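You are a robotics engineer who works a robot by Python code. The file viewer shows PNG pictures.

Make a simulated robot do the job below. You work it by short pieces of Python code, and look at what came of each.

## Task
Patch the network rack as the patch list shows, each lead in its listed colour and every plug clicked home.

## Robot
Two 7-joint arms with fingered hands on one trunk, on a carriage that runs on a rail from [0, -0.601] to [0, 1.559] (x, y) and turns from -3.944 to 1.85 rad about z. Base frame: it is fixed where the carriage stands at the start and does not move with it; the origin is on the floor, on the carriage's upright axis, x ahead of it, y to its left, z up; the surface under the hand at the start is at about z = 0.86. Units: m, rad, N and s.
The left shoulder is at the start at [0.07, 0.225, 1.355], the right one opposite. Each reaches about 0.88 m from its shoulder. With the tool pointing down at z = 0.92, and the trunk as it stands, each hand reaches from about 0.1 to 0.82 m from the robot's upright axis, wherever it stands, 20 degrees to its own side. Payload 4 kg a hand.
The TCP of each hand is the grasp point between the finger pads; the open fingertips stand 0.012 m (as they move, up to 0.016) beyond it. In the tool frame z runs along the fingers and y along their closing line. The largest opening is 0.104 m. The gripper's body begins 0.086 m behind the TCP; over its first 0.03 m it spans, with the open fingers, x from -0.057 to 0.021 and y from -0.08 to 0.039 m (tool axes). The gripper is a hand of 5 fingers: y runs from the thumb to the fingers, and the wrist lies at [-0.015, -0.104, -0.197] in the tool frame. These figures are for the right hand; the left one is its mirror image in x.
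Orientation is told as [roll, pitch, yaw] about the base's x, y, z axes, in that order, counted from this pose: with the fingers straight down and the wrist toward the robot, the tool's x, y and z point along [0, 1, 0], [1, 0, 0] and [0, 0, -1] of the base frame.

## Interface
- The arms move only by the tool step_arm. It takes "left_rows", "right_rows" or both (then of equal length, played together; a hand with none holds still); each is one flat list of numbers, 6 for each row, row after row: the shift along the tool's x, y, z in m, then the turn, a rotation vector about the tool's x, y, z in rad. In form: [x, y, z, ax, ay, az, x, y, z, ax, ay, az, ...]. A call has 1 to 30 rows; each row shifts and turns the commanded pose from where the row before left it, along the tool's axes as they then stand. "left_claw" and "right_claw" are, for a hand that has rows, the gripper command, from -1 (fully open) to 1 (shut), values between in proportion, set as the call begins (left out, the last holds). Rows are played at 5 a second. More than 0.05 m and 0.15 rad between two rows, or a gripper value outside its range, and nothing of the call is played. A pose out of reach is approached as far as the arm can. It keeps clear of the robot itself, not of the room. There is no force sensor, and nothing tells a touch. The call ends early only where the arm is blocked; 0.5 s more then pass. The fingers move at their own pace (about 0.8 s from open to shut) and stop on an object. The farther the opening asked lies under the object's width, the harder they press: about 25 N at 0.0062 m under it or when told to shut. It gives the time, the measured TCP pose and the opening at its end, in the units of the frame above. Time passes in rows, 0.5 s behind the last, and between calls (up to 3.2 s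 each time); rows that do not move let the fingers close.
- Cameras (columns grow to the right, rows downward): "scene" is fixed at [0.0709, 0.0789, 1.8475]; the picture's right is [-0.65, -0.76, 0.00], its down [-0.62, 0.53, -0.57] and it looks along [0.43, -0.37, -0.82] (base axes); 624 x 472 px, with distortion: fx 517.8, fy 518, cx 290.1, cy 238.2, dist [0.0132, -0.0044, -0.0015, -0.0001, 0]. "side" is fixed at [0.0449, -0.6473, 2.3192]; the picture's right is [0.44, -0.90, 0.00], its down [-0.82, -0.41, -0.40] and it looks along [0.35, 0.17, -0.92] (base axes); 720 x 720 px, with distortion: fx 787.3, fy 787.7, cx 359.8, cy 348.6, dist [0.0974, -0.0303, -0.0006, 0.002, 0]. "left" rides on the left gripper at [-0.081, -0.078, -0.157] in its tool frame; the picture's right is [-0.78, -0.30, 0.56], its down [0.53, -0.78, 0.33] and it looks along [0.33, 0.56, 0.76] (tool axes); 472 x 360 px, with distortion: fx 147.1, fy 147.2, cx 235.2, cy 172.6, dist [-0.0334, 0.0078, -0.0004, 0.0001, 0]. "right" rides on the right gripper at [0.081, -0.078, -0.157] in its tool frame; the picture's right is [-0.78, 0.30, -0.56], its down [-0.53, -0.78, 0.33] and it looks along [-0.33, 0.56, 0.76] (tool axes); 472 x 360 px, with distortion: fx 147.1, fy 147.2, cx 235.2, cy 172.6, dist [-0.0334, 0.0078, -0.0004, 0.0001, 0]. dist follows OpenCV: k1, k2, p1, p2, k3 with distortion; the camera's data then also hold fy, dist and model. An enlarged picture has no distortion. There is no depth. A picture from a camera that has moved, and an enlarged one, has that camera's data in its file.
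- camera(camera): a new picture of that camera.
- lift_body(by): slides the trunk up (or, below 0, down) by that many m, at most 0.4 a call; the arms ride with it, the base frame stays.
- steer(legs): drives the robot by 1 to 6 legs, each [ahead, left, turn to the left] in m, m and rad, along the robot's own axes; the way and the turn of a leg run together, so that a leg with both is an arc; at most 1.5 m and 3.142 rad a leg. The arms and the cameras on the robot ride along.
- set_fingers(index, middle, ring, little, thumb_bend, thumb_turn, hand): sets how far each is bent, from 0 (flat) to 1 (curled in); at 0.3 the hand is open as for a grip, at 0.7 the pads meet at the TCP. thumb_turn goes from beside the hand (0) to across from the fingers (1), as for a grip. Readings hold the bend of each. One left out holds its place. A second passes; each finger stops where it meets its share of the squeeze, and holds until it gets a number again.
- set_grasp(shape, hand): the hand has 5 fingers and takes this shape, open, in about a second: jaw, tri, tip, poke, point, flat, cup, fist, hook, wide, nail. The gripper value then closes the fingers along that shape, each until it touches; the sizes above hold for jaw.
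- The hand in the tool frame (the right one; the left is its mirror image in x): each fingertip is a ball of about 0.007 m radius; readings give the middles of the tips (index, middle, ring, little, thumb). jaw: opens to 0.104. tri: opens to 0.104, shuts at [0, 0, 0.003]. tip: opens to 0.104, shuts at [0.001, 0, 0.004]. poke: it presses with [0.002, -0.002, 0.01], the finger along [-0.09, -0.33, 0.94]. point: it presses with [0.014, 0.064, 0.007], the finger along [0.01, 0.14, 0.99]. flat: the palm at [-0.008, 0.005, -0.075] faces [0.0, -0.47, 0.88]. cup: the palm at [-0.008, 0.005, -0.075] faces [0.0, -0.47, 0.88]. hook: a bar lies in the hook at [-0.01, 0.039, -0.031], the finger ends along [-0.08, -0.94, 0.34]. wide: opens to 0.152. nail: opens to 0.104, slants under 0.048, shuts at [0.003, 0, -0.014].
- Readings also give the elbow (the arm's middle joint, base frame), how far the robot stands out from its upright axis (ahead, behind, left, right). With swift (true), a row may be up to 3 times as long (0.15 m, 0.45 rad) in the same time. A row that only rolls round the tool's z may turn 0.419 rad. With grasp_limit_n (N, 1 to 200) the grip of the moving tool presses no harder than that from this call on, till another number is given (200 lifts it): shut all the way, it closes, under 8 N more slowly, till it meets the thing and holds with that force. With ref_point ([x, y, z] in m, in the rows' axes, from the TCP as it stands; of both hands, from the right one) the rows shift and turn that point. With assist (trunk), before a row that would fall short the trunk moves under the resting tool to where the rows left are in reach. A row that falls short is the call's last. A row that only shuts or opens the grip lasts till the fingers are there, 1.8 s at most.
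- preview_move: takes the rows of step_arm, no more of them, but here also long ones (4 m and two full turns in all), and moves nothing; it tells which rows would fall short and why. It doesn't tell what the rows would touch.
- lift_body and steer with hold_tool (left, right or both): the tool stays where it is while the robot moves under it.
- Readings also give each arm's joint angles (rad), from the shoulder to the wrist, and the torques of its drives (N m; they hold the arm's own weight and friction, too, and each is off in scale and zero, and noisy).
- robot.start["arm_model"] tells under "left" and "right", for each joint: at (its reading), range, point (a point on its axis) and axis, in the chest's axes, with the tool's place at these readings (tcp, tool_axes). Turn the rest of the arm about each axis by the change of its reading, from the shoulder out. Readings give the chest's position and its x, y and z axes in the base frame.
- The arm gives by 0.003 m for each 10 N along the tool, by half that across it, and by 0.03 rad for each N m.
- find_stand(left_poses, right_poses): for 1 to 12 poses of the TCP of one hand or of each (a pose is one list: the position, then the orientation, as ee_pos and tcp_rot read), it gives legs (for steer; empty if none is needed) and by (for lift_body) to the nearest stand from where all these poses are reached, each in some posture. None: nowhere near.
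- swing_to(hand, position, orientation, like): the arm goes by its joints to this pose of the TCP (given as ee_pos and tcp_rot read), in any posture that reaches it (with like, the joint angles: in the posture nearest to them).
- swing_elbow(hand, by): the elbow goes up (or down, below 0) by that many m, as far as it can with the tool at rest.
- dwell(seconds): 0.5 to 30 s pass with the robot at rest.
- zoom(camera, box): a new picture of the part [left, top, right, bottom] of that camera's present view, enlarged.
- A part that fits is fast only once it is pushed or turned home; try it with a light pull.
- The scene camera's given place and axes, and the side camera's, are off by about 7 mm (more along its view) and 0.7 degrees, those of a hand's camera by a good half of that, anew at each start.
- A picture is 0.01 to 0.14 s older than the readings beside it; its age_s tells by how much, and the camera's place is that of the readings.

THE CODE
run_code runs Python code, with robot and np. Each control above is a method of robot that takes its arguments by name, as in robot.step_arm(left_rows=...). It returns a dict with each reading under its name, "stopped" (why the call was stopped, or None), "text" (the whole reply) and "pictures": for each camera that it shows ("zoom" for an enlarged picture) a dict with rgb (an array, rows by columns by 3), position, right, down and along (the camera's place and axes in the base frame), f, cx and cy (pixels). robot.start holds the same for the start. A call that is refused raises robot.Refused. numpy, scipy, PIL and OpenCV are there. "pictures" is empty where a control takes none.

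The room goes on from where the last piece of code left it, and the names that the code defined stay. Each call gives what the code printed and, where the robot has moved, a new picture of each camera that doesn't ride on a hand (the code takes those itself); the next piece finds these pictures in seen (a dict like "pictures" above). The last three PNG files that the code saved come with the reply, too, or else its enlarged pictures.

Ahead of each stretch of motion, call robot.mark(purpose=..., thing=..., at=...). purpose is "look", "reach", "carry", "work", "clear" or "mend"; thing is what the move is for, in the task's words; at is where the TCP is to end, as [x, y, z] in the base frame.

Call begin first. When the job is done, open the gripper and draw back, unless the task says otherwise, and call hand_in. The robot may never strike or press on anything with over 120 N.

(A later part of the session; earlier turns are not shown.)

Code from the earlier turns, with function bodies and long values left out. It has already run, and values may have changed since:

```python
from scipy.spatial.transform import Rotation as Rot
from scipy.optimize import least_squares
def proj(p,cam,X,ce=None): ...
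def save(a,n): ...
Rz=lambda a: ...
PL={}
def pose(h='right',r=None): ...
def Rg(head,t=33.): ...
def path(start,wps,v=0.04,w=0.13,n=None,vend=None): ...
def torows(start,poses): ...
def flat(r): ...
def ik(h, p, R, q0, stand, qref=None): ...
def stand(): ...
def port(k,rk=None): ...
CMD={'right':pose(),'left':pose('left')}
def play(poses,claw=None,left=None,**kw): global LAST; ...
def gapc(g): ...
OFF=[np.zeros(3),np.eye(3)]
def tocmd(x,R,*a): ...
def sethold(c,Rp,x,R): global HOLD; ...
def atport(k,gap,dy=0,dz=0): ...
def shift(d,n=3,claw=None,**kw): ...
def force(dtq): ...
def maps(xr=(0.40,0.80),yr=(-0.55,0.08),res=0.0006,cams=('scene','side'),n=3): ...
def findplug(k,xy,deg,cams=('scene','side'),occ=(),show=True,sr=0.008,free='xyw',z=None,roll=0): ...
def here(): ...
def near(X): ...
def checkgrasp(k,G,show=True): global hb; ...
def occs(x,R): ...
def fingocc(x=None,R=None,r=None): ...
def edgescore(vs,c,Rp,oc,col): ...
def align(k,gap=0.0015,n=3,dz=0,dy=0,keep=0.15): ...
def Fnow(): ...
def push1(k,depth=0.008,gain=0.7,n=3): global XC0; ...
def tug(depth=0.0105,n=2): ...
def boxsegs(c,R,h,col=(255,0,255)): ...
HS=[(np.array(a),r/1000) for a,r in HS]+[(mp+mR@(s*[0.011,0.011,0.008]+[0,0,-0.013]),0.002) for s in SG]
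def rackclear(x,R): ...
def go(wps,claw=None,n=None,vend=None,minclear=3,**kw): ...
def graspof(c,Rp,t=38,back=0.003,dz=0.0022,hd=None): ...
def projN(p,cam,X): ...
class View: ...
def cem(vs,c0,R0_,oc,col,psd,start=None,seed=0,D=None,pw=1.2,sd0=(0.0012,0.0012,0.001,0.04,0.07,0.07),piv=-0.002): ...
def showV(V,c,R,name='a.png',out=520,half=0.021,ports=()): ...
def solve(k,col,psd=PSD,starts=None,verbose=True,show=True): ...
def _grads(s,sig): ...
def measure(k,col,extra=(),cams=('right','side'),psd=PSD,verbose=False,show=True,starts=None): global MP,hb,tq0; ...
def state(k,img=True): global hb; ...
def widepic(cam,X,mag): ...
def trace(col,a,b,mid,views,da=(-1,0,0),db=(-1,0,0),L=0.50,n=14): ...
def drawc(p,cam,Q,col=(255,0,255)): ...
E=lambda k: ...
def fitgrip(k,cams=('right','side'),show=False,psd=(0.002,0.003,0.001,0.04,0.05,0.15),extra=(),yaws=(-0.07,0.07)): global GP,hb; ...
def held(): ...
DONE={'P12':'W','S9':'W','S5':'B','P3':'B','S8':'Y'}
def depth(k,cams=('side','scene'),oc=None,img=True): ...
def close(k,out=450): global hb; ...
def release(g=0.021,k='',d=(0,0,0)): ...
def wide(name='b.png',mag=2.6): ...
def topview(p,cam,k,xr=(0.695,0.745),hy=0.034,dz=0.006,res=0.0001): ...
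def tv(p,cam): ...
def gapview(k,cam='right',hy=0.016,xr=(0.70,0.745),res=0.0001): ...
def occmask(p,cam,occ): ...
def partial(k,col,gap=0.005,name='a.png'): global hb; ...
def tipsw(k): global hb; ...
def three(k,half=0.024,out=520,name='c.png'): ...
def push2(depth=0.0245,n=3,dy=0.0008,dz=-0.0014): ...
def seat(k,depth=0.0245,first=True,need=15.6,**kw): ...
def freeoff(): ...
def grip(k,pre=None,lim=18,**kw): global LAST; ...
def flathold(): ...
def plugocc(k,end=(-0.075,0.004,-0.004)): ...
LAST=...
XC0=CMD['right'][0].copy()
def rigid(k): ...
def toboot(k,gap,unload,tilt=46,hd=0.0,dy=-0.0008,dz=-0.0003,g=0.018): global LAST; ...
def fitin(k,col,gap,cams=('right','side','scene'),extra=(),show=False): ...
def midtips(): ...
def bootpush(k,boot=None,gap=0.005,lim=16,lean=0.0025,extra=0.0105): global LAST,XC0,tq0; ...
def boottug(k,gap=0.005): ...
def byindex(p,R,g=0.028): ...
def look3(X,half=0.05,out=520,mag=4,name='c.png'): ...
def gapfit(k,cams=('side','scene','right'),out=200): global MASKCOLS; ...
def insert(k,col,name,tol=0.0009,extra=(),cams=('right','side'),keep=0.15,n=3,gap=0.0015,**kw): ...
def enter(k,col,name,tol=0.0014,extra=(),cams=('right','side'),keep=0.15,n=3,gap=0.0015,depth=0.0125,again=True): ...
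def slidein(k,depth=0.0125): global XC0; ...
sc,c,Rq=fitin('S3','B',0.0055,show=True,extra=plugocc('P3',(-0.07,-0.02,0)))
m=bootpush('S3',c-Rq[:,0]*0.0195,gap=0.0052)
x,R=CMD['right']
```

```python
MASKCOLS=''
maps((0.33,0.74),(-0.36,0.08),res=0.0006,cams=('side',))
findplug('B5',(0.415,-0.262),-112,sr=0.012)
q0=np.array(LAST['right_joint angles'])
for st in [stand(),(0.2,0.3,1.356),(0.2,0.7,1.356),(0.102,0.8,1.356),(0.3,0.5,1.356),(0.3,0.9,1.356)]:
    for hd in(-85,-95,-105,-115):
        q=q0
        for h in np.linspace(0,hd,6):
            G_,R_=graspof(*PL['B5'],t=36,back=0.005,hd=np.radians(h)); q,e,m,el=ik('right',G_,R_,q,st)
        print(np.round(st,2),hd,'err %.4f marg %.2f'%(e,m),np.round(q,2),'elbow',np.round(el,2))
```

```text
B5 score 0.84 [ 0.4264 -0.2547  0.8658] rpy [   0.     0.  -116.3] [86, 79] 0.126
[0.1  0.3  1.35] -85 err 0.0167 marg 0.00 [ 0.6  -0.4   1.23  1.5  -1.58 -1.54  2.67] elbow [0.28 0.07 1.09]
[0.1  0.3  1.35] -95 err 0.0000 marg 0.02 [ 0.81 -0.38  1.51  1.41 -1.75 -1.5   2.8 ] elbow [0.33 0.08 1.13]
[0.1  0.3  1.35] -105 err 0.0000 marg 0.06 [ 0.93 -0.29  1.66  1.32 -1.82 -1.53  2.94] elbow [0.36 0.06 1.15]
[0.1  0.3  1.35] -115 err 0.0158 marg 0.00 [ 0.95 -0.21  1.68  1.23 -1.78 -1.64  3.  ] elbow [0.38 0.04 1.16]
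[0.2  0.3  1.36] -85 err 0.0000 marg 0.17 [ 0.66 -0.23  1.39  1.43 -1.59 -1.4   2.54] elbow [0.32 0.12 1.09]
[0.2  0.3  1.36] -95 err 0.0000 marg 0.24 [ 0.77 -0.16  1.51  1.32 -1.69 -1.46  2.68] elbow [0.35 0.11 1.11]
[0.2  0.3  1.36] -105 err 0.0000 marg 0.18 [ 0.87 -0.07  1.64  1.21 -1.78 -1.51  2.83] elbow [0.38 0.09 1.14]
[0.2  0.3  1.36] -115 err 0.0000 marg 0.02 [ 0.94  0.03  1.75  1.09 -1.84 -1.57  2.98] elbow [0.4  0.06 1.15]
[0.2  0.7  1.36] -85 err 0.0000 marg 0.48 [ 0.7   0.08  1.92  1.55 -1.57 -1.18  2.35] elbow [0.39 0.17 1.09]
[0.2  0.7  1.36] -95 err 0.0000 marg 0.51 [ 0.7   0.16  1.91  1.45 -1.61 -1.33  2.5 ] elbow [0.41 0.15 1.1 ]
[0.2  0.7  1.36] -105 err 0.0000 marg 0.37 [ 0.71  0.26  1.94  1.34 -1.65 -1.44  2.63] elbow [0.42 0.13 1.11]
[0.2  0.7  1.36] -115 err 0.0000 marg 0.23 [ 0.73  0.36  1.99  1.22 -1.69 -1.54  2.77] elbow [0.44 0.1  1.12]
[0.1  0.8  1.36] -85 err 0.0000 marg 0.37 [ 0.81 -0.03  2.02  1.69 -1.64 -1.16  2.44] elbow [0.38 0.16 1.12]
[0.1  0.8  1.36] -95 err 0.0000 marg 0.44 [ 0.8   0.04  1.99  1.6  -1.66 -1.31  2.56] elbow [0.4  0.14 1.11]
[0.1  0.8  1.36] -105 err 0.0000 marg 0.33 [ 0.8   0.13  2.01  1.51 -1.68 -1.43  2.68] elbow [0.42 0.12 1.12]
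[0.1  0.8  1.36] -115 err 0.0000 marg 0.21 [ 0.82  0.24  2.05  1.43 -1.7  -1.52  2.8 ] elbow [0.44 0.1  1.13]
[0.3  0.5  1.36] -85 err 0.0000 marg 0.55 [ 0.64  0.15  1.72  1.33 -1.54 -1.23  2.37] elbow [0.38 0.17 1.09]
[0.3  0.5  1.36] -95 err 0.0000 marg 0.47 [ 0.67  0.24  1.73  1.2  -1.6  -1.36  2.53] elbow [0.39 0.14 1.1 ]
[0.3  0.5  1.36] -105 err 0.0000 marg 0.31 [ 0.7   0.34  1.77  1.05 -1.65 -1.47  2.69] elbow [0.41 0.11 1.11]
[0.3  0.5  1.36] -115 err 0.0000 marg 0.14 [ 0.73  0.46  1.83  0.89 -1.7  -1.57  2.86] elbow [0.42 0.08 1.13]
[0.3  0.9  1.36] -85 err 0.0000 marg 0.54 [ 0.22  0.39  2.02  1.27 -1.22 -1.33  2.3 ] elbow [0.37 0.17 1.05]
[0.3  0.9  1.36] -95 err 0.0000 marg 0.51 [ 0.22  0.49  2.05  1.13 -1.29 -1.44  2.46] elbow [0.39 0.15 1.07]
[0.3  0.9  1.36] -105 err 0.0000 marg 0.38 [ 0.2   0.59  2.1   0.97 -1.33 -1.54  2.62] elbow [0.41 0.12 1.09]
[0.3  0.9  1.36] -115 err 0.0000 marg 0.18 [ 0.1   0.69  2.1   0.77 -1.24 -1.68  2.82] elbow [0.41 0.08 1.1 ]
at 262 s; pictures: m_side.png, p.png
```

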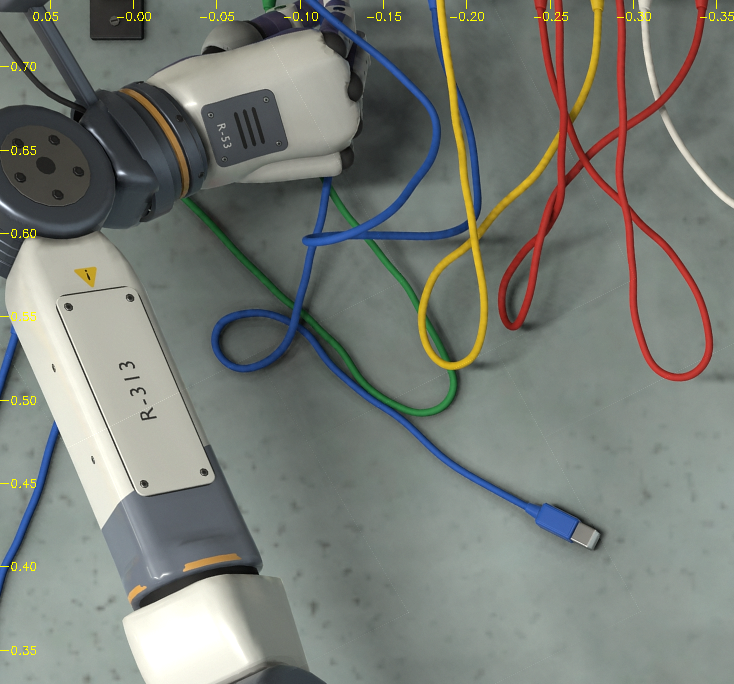

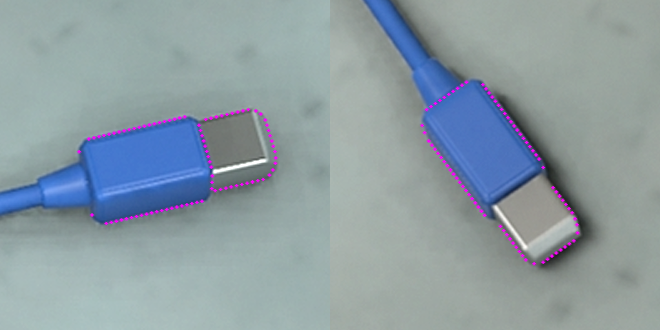

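```python
freeoff(); x,R=here()
for hd,t in[(-104,36),(-100,33),(-96,33)]:
    G,RG=graspof(*PL['B5'],t=t,back=0.0048,hd=np.radians(hd))
    w=[(x+[-0.012,0.006,0.016],R,0.018),(x+[-0.03,0.035,0.04],Rg(0,42),0.03),(np.array([0.62,-0.09,1.025]),Rg(-0.1,36)),(np.array([0.51,-0.17,1.03]),Rg(-0.8,t)),(G+[0.012,0.02,0.08],RG),(G+[0.001,0.004,0.02],RG,0.02),(G+[0,0,0.0012],RG,0.008)]
    ps=path(CMD['right'],[tocmd(*q) for q in w]); print(hd,len(ps),min(rackclear(a+OFF[0],OFF[1]@b) for a,b in ps))
    print(robot.preview_move(right_rows=flat(torows(CMD['right'],ps if len(ps)<=30 else ps[1::2])))['text'])
save(np.zeros((8,8,3),np.uint8),'z.png')
```

```text
-104 26 (32.4, 0)
right hand would fall short: row 12, 13, 14, 15, 16, 17, 18, 19 (row 12: the arm would meet the robot's body; short by 0.013 m and 0.122 rad; another posture of the arm reaches the last pose; with assist the robot looks for a place from which the rows are in reach)
right fingertips at the last pose, as now bent (base frame): [[0.421, -0.25, 0.87], [0.44, -0.208, 0.915], [0.446, -0.193, 0.91], [0.45, -0.18, 0.907], [0.435, -0.249, 0.867]]
-100 25 (32.5, 0)
right hand would fall short: row 11, 12, 13, 14, 15, 16, 17, 18 (row 11: the arm would meet the robot's body; short by 0.013 m and 0.087 rad; another posture of the arm reaches the last pose; with assist the robot looks for a place from which the rows are in reach)
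right fingertips at the last pose, as now bent (base frame): [[0.421, -0.25, 0.87], [0.437, -0.209, 0.917], [0.442, -0.193, 0.913], [0.445, -0.181, 0.911], [0.435, -0.248, 0.868]]
-96 24 (32.7, 0)
right hand would fall short: row 11, 12, 13, 14, 15, 16, 17 (row 11: the arm would meet the robot's body; short by 0.016 m and 0.122 rad; another posture of the arm reaches the last pose; with assist the robot looks for a place from which the rows are in reach)
right fingertips at the last pose, as now bent (base frame): [[0.421, -0.251, 0.87], [0.434, -0.209, 0.917], [0.438, -0.193, 0.913], [0.44, -0.18, 0.911], [0.435, -0.247, 0.868]]
at 262 s; pictures: scene, side, z.png
```

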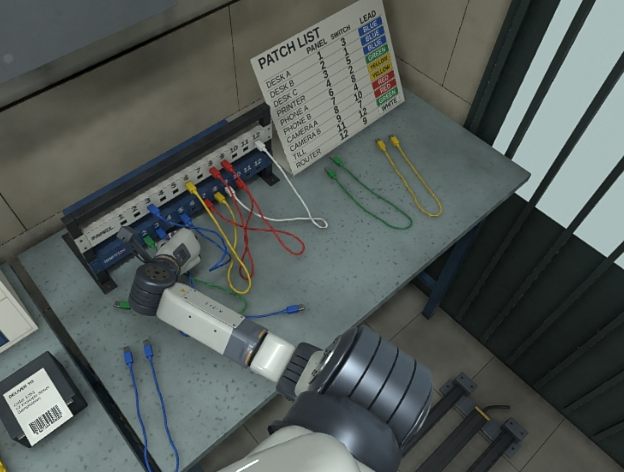

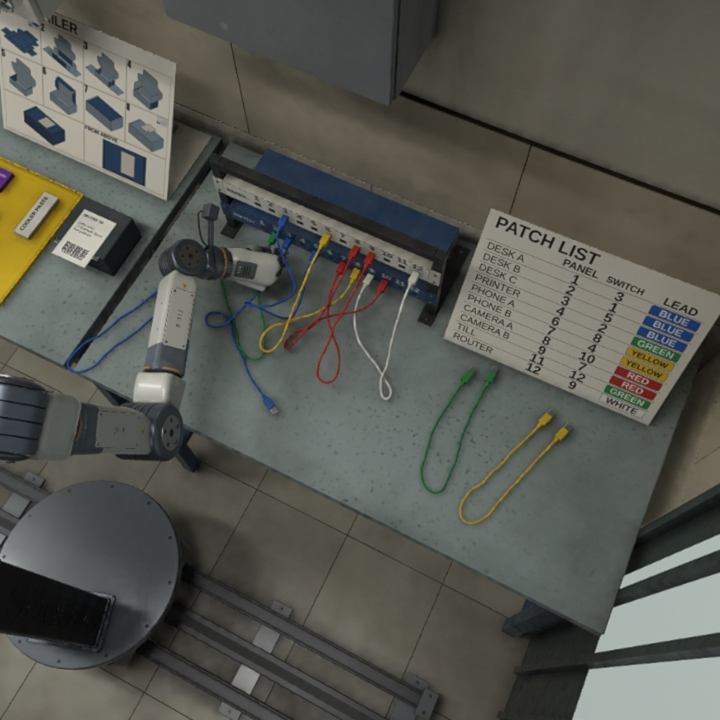

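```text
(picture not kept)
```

```python
import itertools
hd,t=-104,35
G,RG=graspof(*PL['B5'],t=t,back=0.0048,hd=np.radians(hd))
for via,h1,via2,h2 in [((0.58,-0.24,1.03),-0.7,(0.52,-0.30,0.99),-1.5),((0.60,-0.20,1.04),-0.9,(0.54,-0.27,1.02),-1.6),((0.56,-0.28,1.03),-0.6,(0.47,-0.33,0.97),-1.5),((0.56,-0.22,1.02),-0.7,(0.48,-0.28,0.95),-1.55)]:
    w=[(x+[-0.012,0.006,0.016],R,0.018),(x+[-0.03,0.035,0.04],Rg(0,42),0.03),(np.array([0.635,-0.10,1.03]),Rg(-0.1,36)),(np.array(via),Rg(h1,t)),(np.array(via2),Rg(h2,t)),(G+[0.006,-0.006,0.035],RG,0.025),(G+[0,0,0.0012],RG,0.008)]
    ps=path(CMD['right'],[tocmd(*q) for q in w]); print(via,len(ps),min(rackclear(a+OFF[0],OFF[1]@b) for a,b in ps))
    print(robot.preview_move(right_rows=flat(torows(CMD['right'],ps if len(ps)<=30 else ps[1::2])))['text'].split('\n')[0])
save(np.zeros((8,8,3),np.uint8),'z.png')
```

```text
(0.58, -0.24, 1.03) 27 (32.4, 0)
every row is in reach
(0.6, -0.2, 1.04) 29 (32.4, 0)
every row is in reach
(0.56, -0.28, 1.03) 27 (32.6, 0)
every row is in reach
(0.56, -0.22, 1.02) 25 (32.4, 0)
every row is in reach
at 262 s; pictures: scene, side, z.png
```

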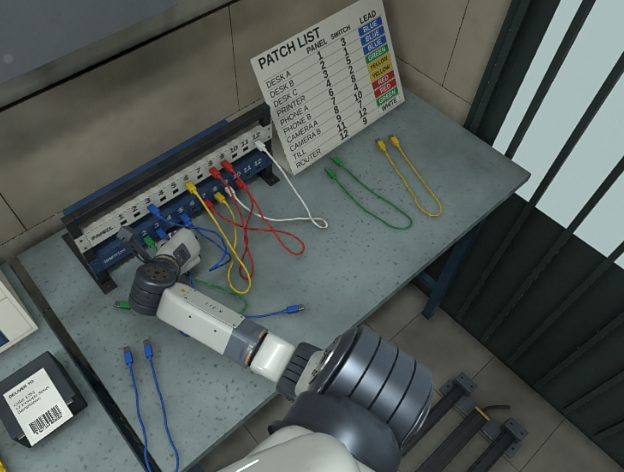

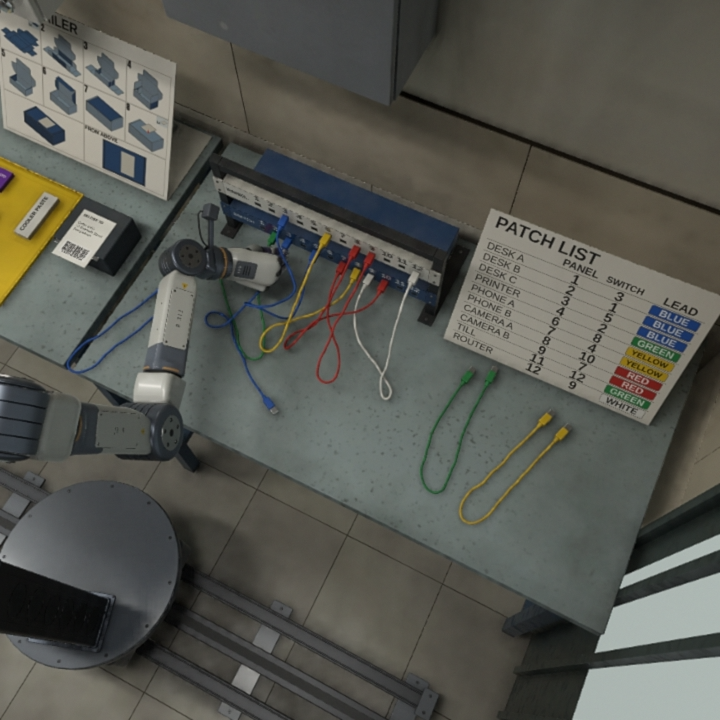

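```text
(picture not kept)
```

```python
release(0.016,'in switch port 3',(0.003,-0.001,0))
freeoff(); x,R=here()
robot.mark(purpose='reach',thing='blue lead, loose plug',at=G.tolist())
w=[(x+[-0.012,0.006,0.016],R,0.018),(x+[-0.03,0.035,0.04],Rg(0,42),0.03),(np.array([0.635,-0.10,1.03]),Rg(-0.1,36)),(np.array((0.56,-0.22,1.02)),Rg(-0.7,t)),(np.array((0.48,-0.28,0.95)),Rg(-1.55,t)),(G+[0.006,-0.006,0.035],RG,0.025),(G+[0,0,0.0012],RG,0.008)]
go(w,claw=gapc(0.026))
checkgrasp('B5',G); print(LAST['right_joint angles'])
```

```text
t 262.4 n 1 pos [ 0.7029 -0.1372  0.9323] err mm/mrad [-1.2  0.9  0.3 -1.   5.8  0.8] gap 0.0107 tips [0.0002, 0.0126, 0.0039] [0.0003, -0.0117, 0.0027] elb [0.2471, -0.143, 1.0396]
t 267.9 n 25 pos [ 0.4268 -0.2492  0.8733] err mm/mrad [-1.1 -0.1  1.1 -0.6 -3.7  5.8] gap 0.0269 tips [-0.0003, 0.02, 0.0036] [-0.0001, -0.0203, 0.0034] elb [0.2761, -0.0062, 1.0589]
locate n 0 / 0 pe [0. 0. 0. 0. 0. 0.] med px None
true-cmd mm [-1.9 -0.5  0.3] mrad [-2.1 -2.3  6.4]
true-target mm [-2.7 -2.   1.5]
[0.466, -0.173, 0.918, 1.344, -1.196, -2.009, 2.932]
at 268 s; pictures: scene, side, a.png
```

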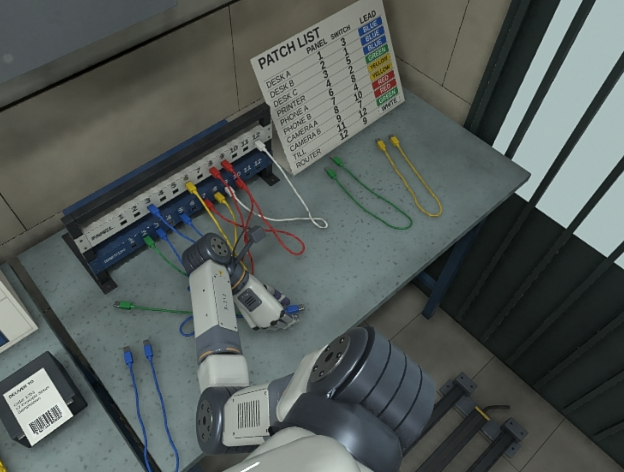

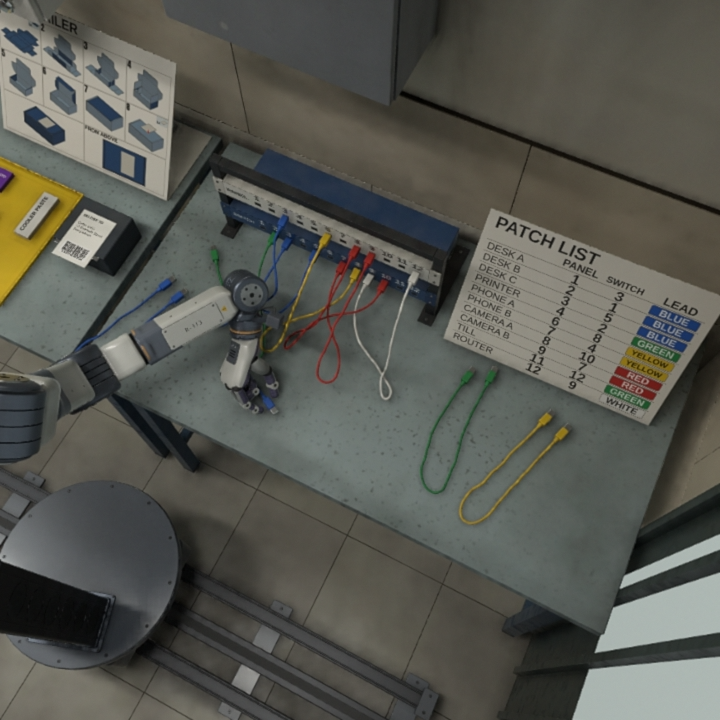

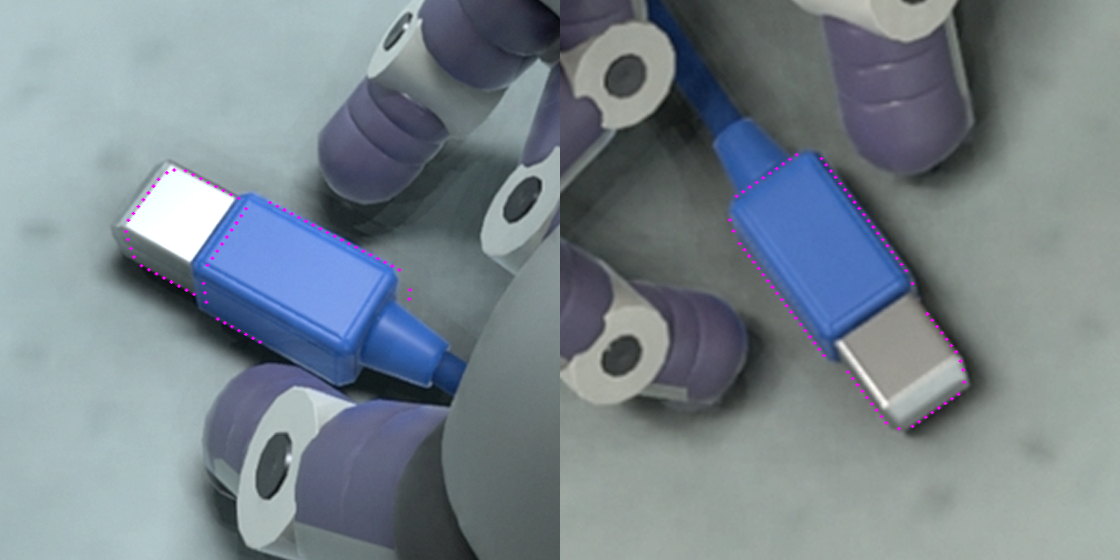

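```python
MASKCOLS=''
grip('B5',pre=(0.0018,-0.0005,-0.0012),lim=18,show=True,yaws=(0,0.12))
assert GP['sc']>1.5 and np.linalg.norm(HOLD[0]-[0.002,-0.001,0.009])<0.005
sethold(GP['c'],Rz(np.radians(hd+1))@Rot.from_euler('y',-0.03).as_matrix(),GP['x'],GP['R']); freeoff()
tg=atport('P1',0.008); x,R=here(); print(tg[0])
robot.mark(purpose='carry',thing='blue lead, plug to panel port 1',at=tg[0].tolist())
w=[(x+[0.002,-0.004,0.02],R,0.015),(np.array([0.47,-0.28,0.955]),Rg(-1.5,t)),(np.array([0.545,-0.22,1.025]),Rg(-0.7,t)),(np.array([0.585,-0.11,1.045]),Rg(-0.1,t)),(tg[0]+[-0.04,0.0,0.008],tg[1]),tg+(0.015,)]
go(w)
measure('P1','B'); wide()
```

```text
t 268.5 n 1 pos [ 0.43   -0.25    0.8722] err mm/mrad [ 0.3 -0.4  1.2 -0.8 -4.6  7.8] gap 0.0273 tips [-0.0003, 0.02, 0.0036] [0.0015, -0.0199, 0.0032] elb [0.2758, -0.0044, 1.0612]
t 269.3 n 1 pos [ 0.4305 -0.2501  0.8724] err mm/mrad [ 0.8 -0.5  1.4 -0.8 -4.6  7.8] gap 0.0162 tips [0.0013, 0.0146, 0.0039] [0.0013, -0.0155, 0.0028] elb [0.2793, -0.0073, 1.0617]
settled 0.0122 [0.0013, 0.0105, 0.004] [0.0015, -0.0131, 0.0029]
locate n 0 / 0 pe [0. 0. 0. 0. 0. 0.] med px None
grip score 2.64 plug [ 0.4285 -0.2572  0.8667] rpy [   1.6   -1.  -109.2] in tool [ 0.0032 -0.0009  0.0086] yaw vs hand -5.4
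[ 0.6977 -0.0758  1.0191]
t 274.7 n 22 pos [ 0.6951 -0.0752  1.02  ] err mm/mrad [-1.8  2.1  0.9 -0.3 -2.6  7.3] gap 0.0115 tips [0.0013, 0.0105, 0.004] [0.0019, -0.0128, 0.0032] elb [0.2934, -0.055, 1.0566]
locate n 63 / 63 pe [-1.7  0.2 -1.  -0.5 -0.4 -0.5] med px 0.24
true-cmd mm [-0.9  1.9  0.2] mrad [ 0.4 -1.   6.8]
  score 2.892 nose [-10.05  -3.17   1.72] rpy [ 0.5 -2.6 -9.1] slip [0.1 0.7 0.2] [ 0.4 -2.7 -9.3]
  score 2.890 nose [-10.06  -3.16   1.74] rpy [ 0.5 -2.7 -9.1] slip [0.1 0.7 0.2] [ 0.3 -2.8 -9.3]
  score 2.890 nose [-10.06  -3.16   1.75] rpy [ 0.5 -2.7 -9.1] slip [0.1 0.7 0.2] [ 0.3 -2.8 -9.3]
  score 2.889 nose [-10.06  -3.16   1.75] rpy [ 0.5 -2.7 -9.1] slip [0.1 0.7 0.2] [ 0.3 -2.8 -9.3]
at 275 s; pictures: scene, side, g.png, a.png, b.png
```

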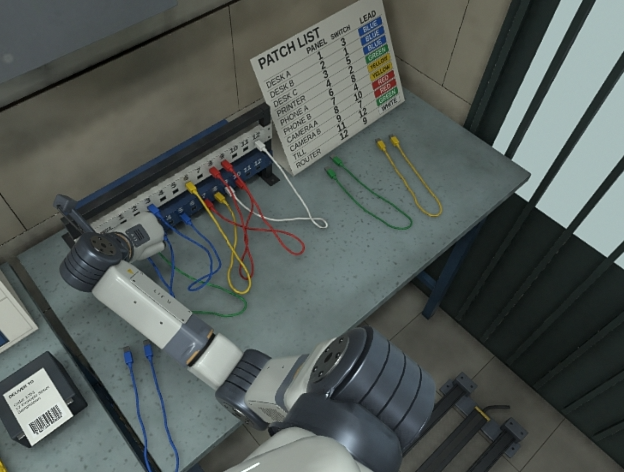

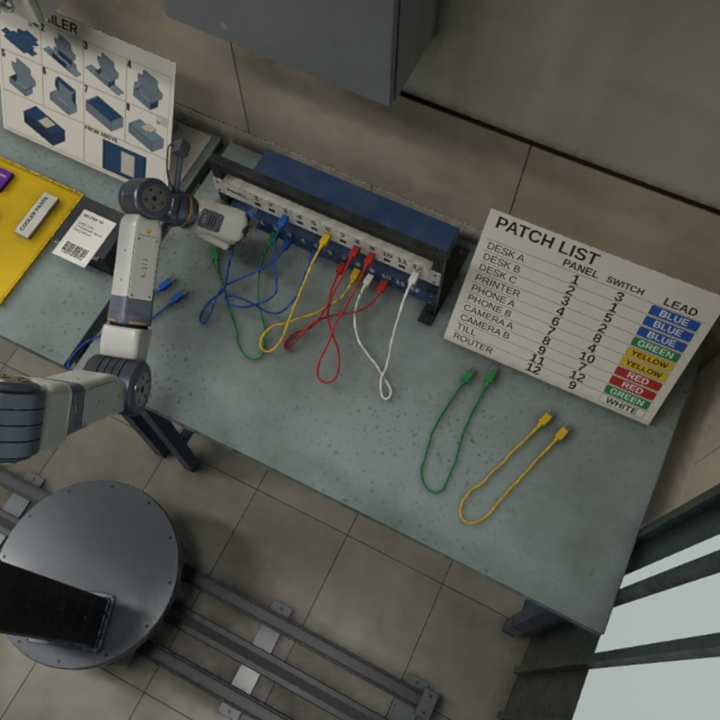

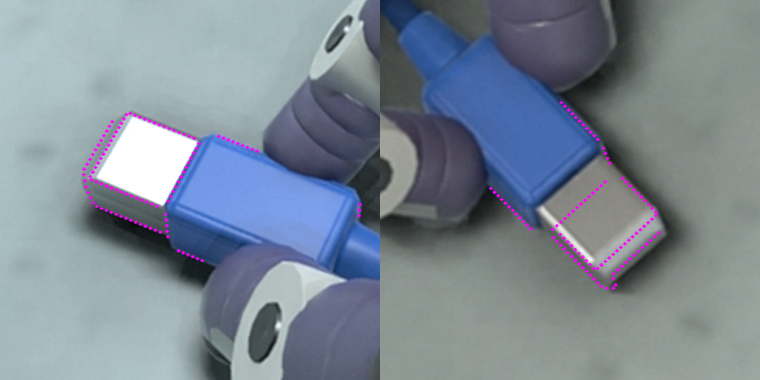

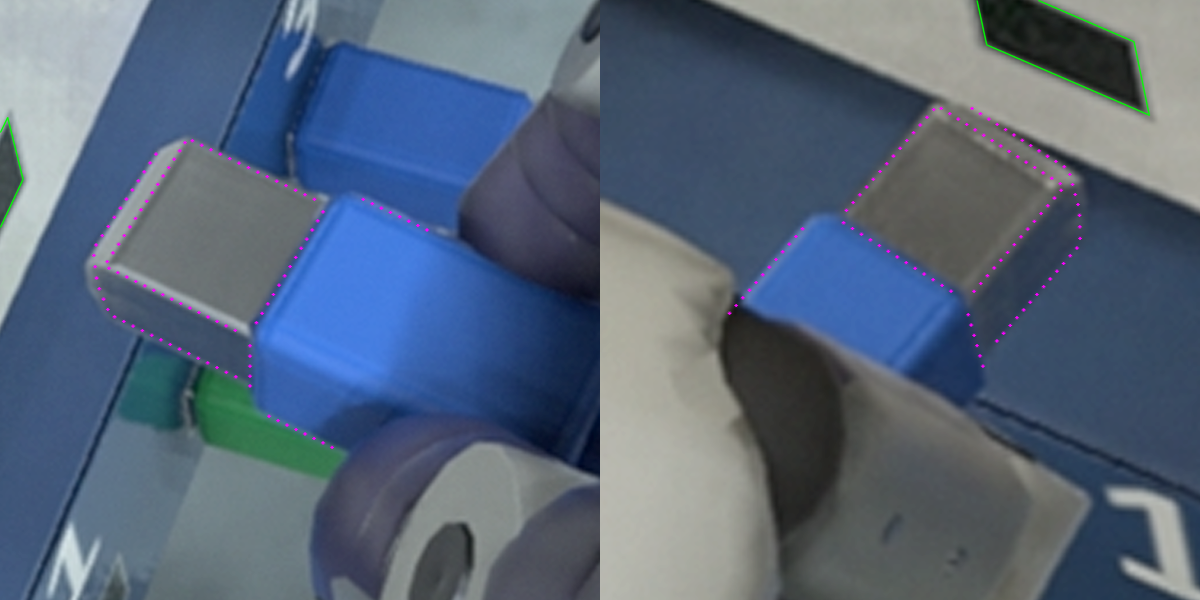

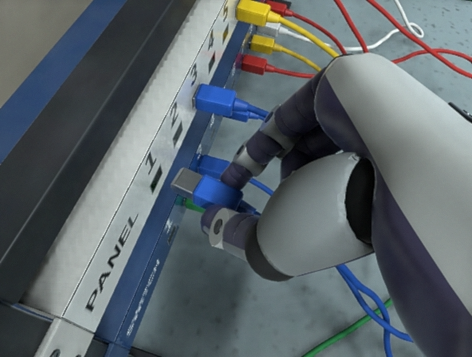

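```python
def push1(k,depth=0.008,gain=0.7,n=3,lean=0.0012):
    e=MP['e']; x,R=CMD['right']; d=np.array([0,-e[1],-e[2]])*gain
    global XC0; XC0=x+d+[-e[0],0,0]
    ps=[(XC0+[e[0]+(depth-e[0])*s,lean*s*s,-0.0004*s*s],R) for i,s in enumerate(np.linspace(0,1,n+1)[1:]**1.4)]
    play(ps); print('F',Fnow())
insert('P1','B','blue',keep=0.1,dy=0.003,dz=-0.0016)
three('P1');
```

```text
t 275.9 n 3 pos [ 0.7056 -0.0759  1.0193] err mm/mrad [0.1 2.9 0.5 1.  0.2 1.1] gap 0.0118 tips [0.0013, 0.0105, 0.004] [0.0019, -0.0128, 0.0032] elb [0.3033, -0.0934, 1.0595]
locate n 52 / 52 pe [-1.5 -0.  -0.3  0.5 -0.2  0.7] med px 0.17
true-cmd mm [-0.6  1.8  0.1] mrad [2.  1.3 0.3]
  score 2.383 nose [-0.69  0.13 -0.29] rpy [ 1.6 -0.5 -0.1] slip [ 0.4 -0.1 -0.2] [ 1.5 -0.3  1.2]
  score 2.382 nose [-0.69  0.13 -0.28] rpy [ 1.6 -0.5 -0.1] slip [ 0.4 -0.1 -0.2] [ 1.5 -0.3  1.1]
t 277.2 n 3 pos [ 0.7116 -0.0769  1.0195] err mm/mrad [-2.6  0.8  0.9  3.5  4.5 -1.9] gap 0.0115 tips [0.0013, 0.0105, 0.004] [-0.0002, -0.0132, 0.0021] elb [0.3122, -0.1046, 1.0627]
F [ 5.6  0.5 -0.5]
entered [ 5.8  0.3 -0.1]
index-port [-21.9 -13.4   1.8] thumb-port [-27.1   9.8   2.8] mid [-24.5  -1.8   2.3] F [ 5.6  0.5 -0.5]
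t 279.2 n 3 pos [ 0.722  -0.0759  1.0196] err mm/mrad [-8.7 -0.   2.2  2.3  6.4 -5.9] gap 0.0104 tips [0.0013, 0.0105, 0.004] [-0.0011, -0.0119, 0.0018] elb [0.3226, -0.1037, 1.0734]
F [20.4  1.4 -0.3]
pressed [16.7  0.9  0.3]
index-port [-11.5 -11.    3. ] thumb-port [-17.3  10.9   3.7] mid [-14.4  -0.    3.4] F [20.4  1.4 -0.3]
t 280.0 n 2 pos [ 0.7179 -0.0767  1.018 ] err mm/mrad [ 1.3  2.2 -1.   3.4 -2.5  5.1] gap 0.0103 tips [0.0013, 0.0105, 0.004] [0.002, -0.0119, 0.0018] elb [0.3156, -0.1099, 1.0686]
F [-6.8 -0.9 -1.3]
pulled [13.3  0.7 -0.6]
at 280 s; pictures: scene, side, s.png, c.png
```

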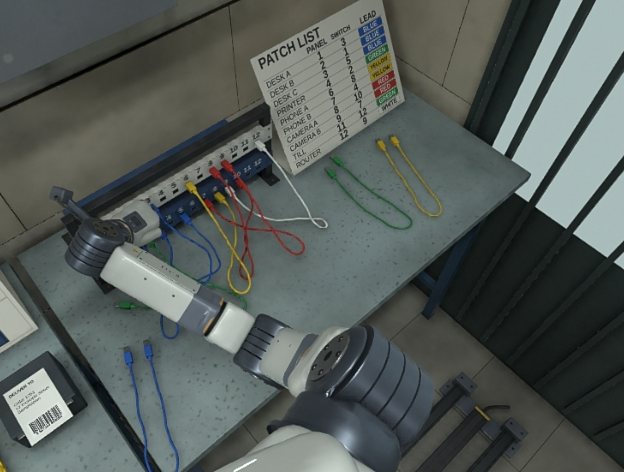

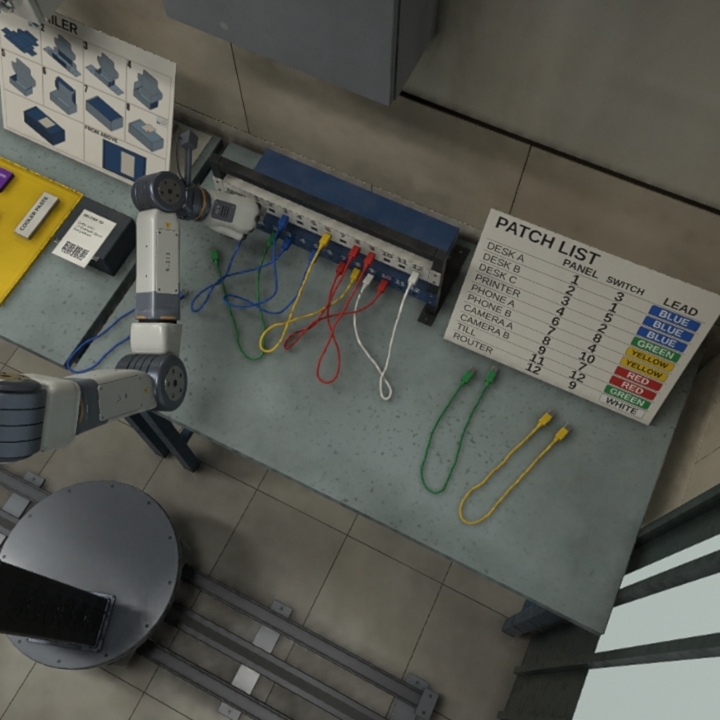

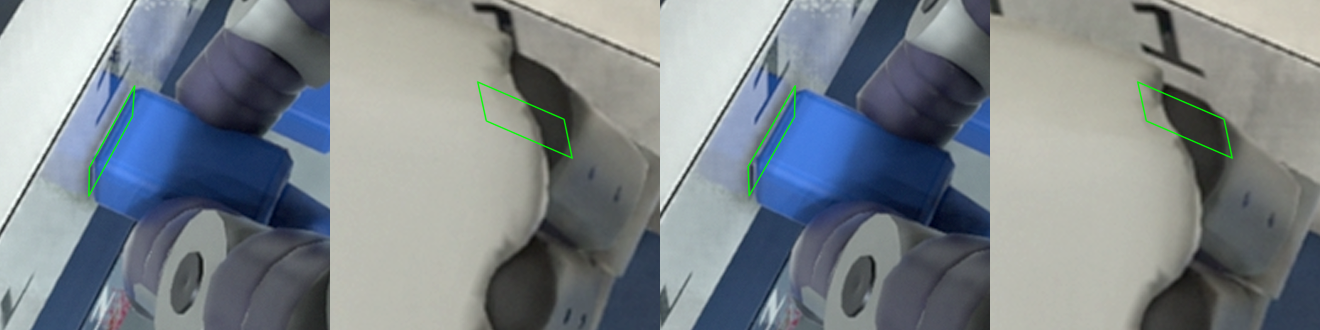

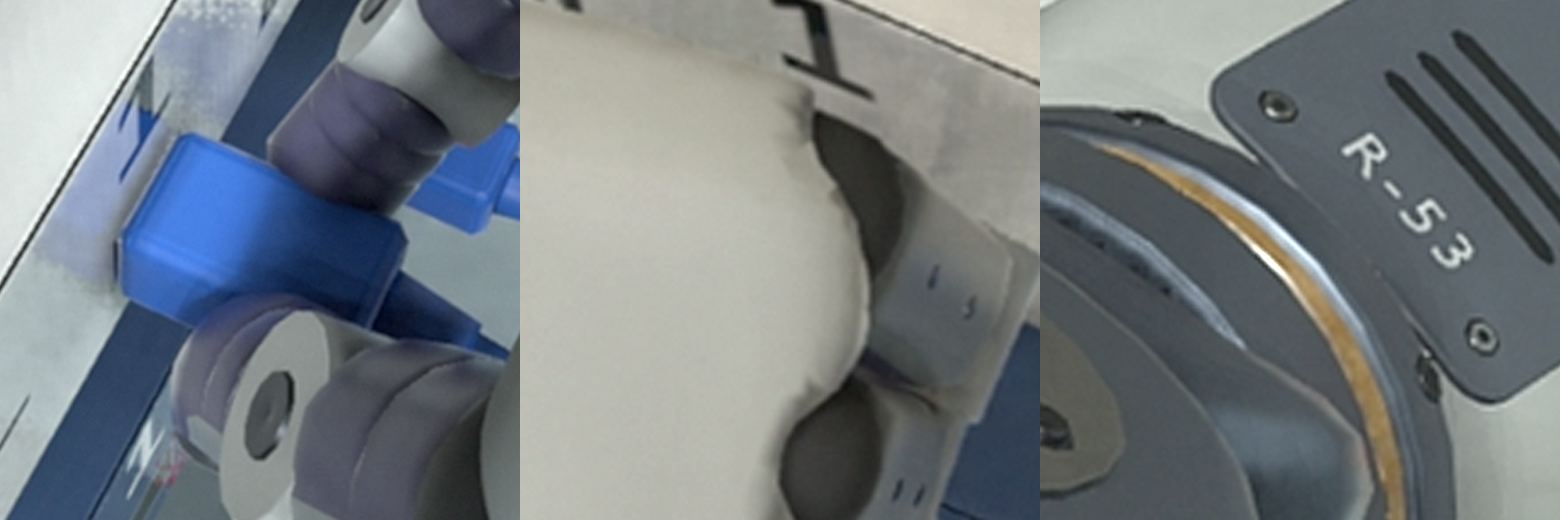

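```python
MASKCOLS=''
ims=[findplug('G3',(0.647,-0.578),-8,show=False,sr=0.012),findplug('G4',(0.672,-0.62),0,show=False,sr=0.012),findplug('Y3',(0.635,-0.742),-19,show=False),findplug('Y4',(0.623,-0.78),-19,show=False)]
save(np.vstack([np.hstack(ims[:2]),np.hstack(ims[2:])]),'p.png')
maps((0.33,0.76),(-0.85,-0.36),res=0.0006,cams=('side',))
def tri2(us,uc):
    f=lambda X:np.r_[np.array(proj(seen['side'],'side',X)).ravel()-us,np.array(proj(seen['scene'],'scene',X)).ravel()-uc]
    r=least_squares(f,[0.75,-0.6,1.0]); return np.round(r.x,3),np.round(r.fun,1)
print('card',tri2((492,208),(250,58)),tri2((445,337),(293,176)),tri2((650,425),(405,100)))
q0=np.array(LAST['right_joint angles'])
T_={'G3':graspof(*PL['G3'],t=38),'G4':graspof(*PL['G4'],t=38,hd=-0.6),'Y3':graspof(*PL['Y3'],t=38),'Y4':graspof(*PL['Y4'],t=38)}
for k in['S12','P11','S4','P7']: T_[k]=(port(k)+[-0.02,0,0.004],Rg(0,38)); T_[k+'b']=(port(k)+[-0.038,0,0.002],Rg(0,48))
for st in[(-0.06,0.3,1.356),(-0.12,0.3,1.356),(-0.12,0.5,1.356),(-0.17,0.4,1.356)]:
    print(st,{k:(round(float(o[1]),3),round(float(o[2]),2),round(float(o[0][3]),2)) for k,v in T_.items() for o in[ik('right',v[0],v[1],q0,st)]})
```

```text
G3 score 0.89 [ 0.649  -0.5777  0.8658] rpy [  0.   0. -10.] [80, 79] 0.07
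G4 score 0.89 [ 0.6698 -0.6186  0.8658] rpy [ 0.   0.  -2.3] [82, 78] 0.116
Y3 score 0.93 [ 0.635  -0.7452  0.8658] rpy [  0.    0.  -18.8] [78, 78] 0.068
Y4 score 0.93 [ 0.622  -0.7832  0.8658] rpy [  0.    0.  -18.7] [80, 78] 0.128
card (array([ 0.856, -0.5  ,  1.128]), array([ 0. , -0.4,  0.4,  0.3])) (array([ 0.712, -0.503,  0.859]), array([-0.1,  0.4, -0.4, -0.3])) (array([ 0.714, -0.925,  0.865]), array([-0. ,  0.2, -0.2, -0.2]))
(-0.06, 0.3, 1.356) {'G3': (0.0, 0.77, 1.26), 'G4': (0.0, 0.72, 0.82), 'Y3': (0.0, 0.69, 0.73), 'Y4': (0.0, 0.53, 0.57), 'S12': (0.0, 0.74, 1.38), 'S12b': (0.0, 0.69, 1.48), 'P11': (0.0, 0.58, 1.58), 'P11b': (0.0, 0.68, 1.7), 'S4': (0.0, 0.47, 1.22), 'S4b': (0.0, 0.46, 1.32), 'P7': (0.0, 0.46, 1.55), 'P7b': (0.0, 0.55, 1.66)}
(-0.12, 0.3, 1.356) {'G3': (0.0, 0.71, 1.36), 'G4': (0.0, 0.65, 0.96), 'Y3': (0.0, 0.86, 0.99), 'Y4': (0.0, 0.87, 0.91), 'S12': (0.0, 0.68, 1.4), 'S12b': (0.0, 0.64, 1.49), 'P11': (0.0, 0.52, 1.58), 'P11b': (0.0, 0.62, 1.7), 'S4': (0.0, 0.4, 1.08), 'S4b': (0.0, 0.38, 1.19), 'P7': (0.0, 0.41, 1.47), 'P7b': (0.0, 0.48, 1.59)}
(-0.12, 0.5, 1.356) {'G3': (0.0, 0.66, 1.44), 'G4': (0.0, 0.68, 1.1), 'Y3': (0.0, 0.86, 1.04), 'Y4': (0.0, 0.91, 0.95), 'S12': (0.0, 0.68, 1.54), 'S12b': (0.0, 0.63, 1.62), 'P11': (0.0, 0.56, 1.73), 'P11b': (0.0, 0.62, 1.83), 'S4': (0.0, 0.45, 1.32), 'S4b': (0.0, 0.44, 1.4), 'P7': (0.0, 0.44, 1.66), 'P7b': (0.0, 0.5, 1.76)}
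(-0.17, 0.4, 1.356) {'G3': (0.0, 0.65, 1.47), 'G4': (0.0, 0.59, 1.11), 'Y3': (0.0, 0.77, 1.18), 'Y4': (0.0, 0.81, 1.12), 'S12': (0.0, 0.63, 1.47), 'S12b': (0.0, 0.61, 1.56), 'P11': (0.0, 0.49, 1.64), 'P11b': (0.0, 0.57, 1.75), 'S4': (0.0, 0.36, 1.07), 'S4b': (0.0, 0.33, 1.17), 'P7': (0.0, 0.37, 1.49), 'P7b': (0.0, 0.44, 1.6)}
at 280 s; pictures: p.png, m_side.png
```

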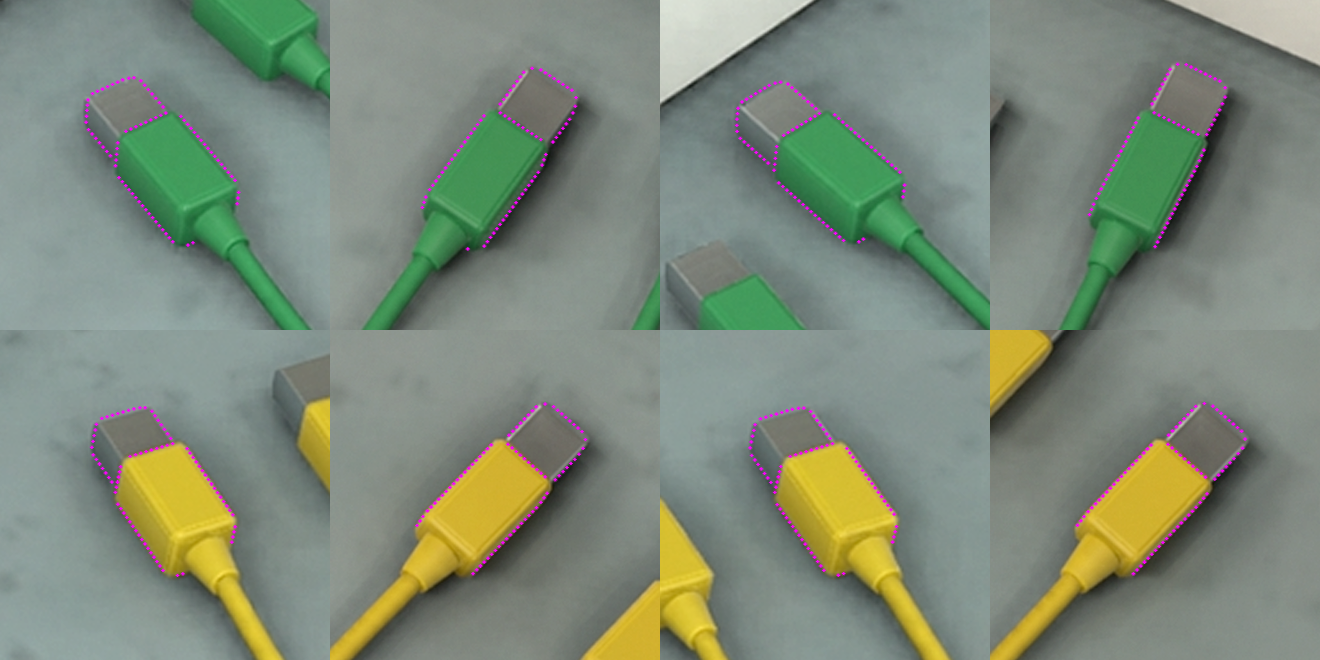

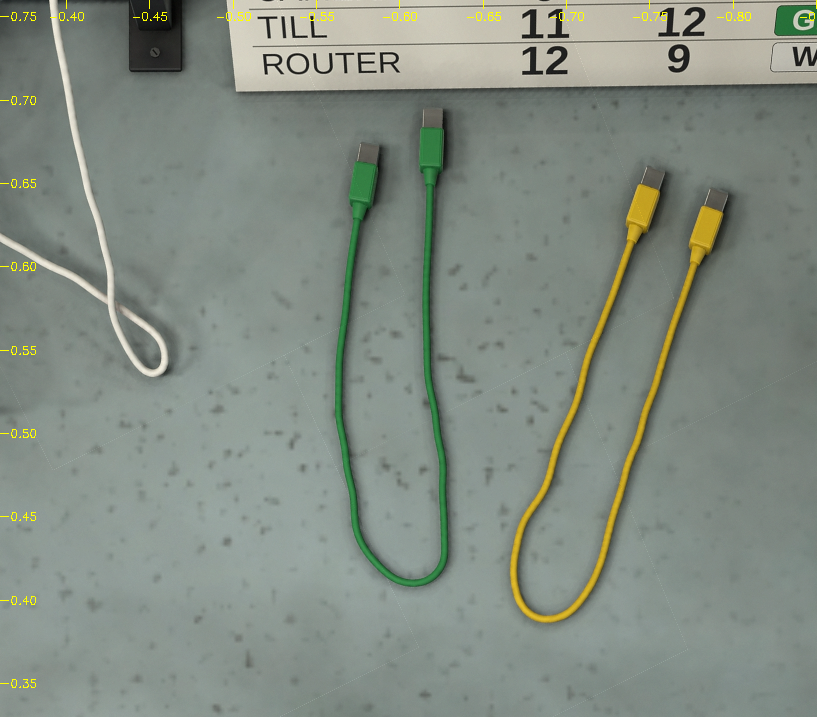

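```python
def cardclear(x,R):
    W=x+np.array([q for q,r in HS])@R.T; rr=np.array([r for q,r in HS]); n=np.array([-1,0,0.537]); n/=np.linalg.norm(n)
    d=(W-[0.712,0,0.86])@n; dy=np.maximum(0,W[:,1]+0.5); d=np.where(d>0,np.hypot(d,dy),np.where(dy>0,dy,d))-rr
    return round(float(d.min()*1e3),1)
def drive(y,heading):
    global LAST
    y0,h0,_=stand(); d=y-y0
    r=robot.steer(legs=[[d*np.sin(h0),d*np.cos(h0),heading-h0]]) if abs(heading-h0)<1e-3 else robot.steer(legs=[[d*np.sin((h0+heading)/2),d*np.cos((h0+heading)/2),heading-h0]])
    LAST=r; print(r['text'][:200].split('\n')[0:2],r['stopped'],r['robot x, y, heading'],r['clock'])
    CMD['right']=pose(); CMD['left']=pose('left'); print(CMD['right'][0],CMD['left'][0])
G,RG=graspof(*PL['G3'],t=38,back=0.006); print(cardclear(G,RG))
release(0.022,'in panel port 1',(0.002,0,0))
freeoff(); x,R=here()
robot.mark(purpose='reach',thing='green lead on the right, first plug',at=G.tolist())
go([(x+[-0.016,0,0.02],R,0.02),(np.array([0.60,-0.17,1.07]),Rg(0,38))],claw=gapc(0.025))
drive(-0.08,0.298)
```

```text
55.8
t 280.6 n 1 pos [ 0.7173 -0.0777  1.0196] err mm/mrad [-1.3  1.2  0.6  4.   0.6  4.1] gap 0.0163 tips [0.0019, 0.0134, 0.0042] [0.002, -0.0164, 0.0028] elb [0.3154, -0.1134, 1.0696]
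t 282.4 n 7 pos [ 0.6001 -0.1703  1.0712] err mm/mrad [ 0.9  1.2  1.2  3.  -2.8  7.8] gap 0.0257 tips [0.0005, 0.0203, 0.0043] [0.0002, -0.0207, 0.0026] elb [0.2261, -0.1816, 1.0397]
['clock: 284.6', 'left_ee_pos: [0.5018, 0.1807, 1.1983]'] None [0.0014, -0.0803, 0.299] 284.6
[ 0.5999 -0.3507  1.0718] [0.5018 0.1807 1.1983]
at 285 s; pictures: scene, side
```

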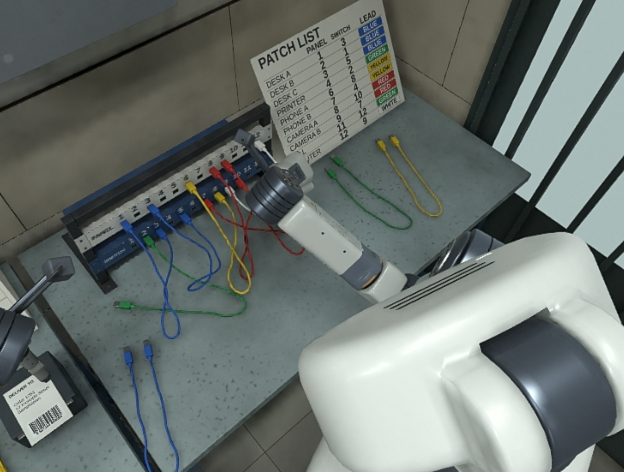

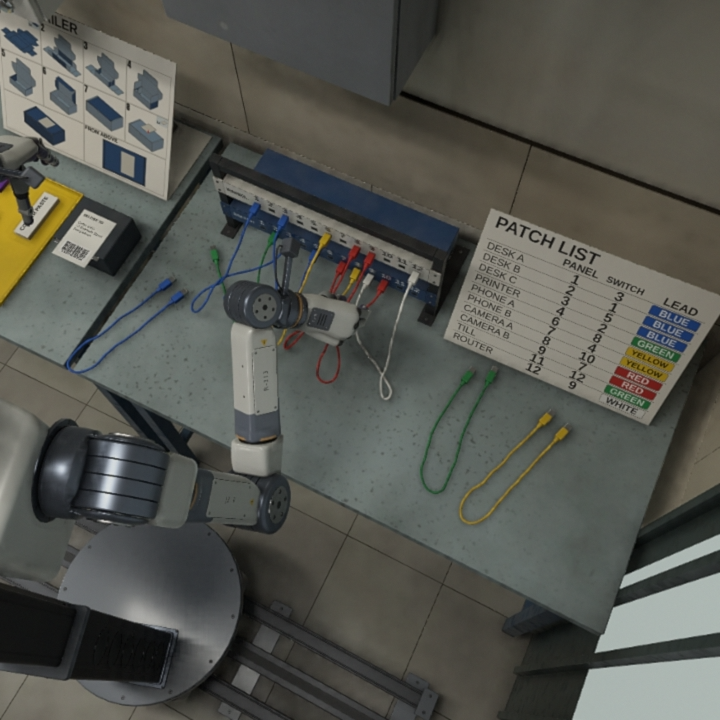

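```python
OFF[0]=np.array([0.0,0.0005,-0.0005]); OFF[1]=np.eye(3)
w=[(np.array([0.595,-0.48,1.02]),RG),(G+[-0.025,0.008,0.05],RG),(G-RG[:,2]*0.018,RG,0.018),(G+[0,0,0.0018],RG,0.008)]
go(w)
checkgrasp('G3',G)
```

```text
t 288.0 n 14 pos [ 0.6409 -0.5782  0.8725] err mm/mrad [ 0.7 -1.  -0.6  0.2  1.2 -0.4] gap 0.0257 tips [0.0005, 0.0203, 0.0043] [0.0002, -0.0207, 0.0026] elb [0.2151, -0.408, 1.0516]
locate n 0 / 0 pe [0. 0. 0. 0. 0. 0.] med px None
true-cmd mm [ 1.  -2.1 -1. ] mrad [2.9 1.1 1. ]
true-target mm [ 1.  -2.6  1.3]
at 288 s; pictures: scene, side, a.png
```

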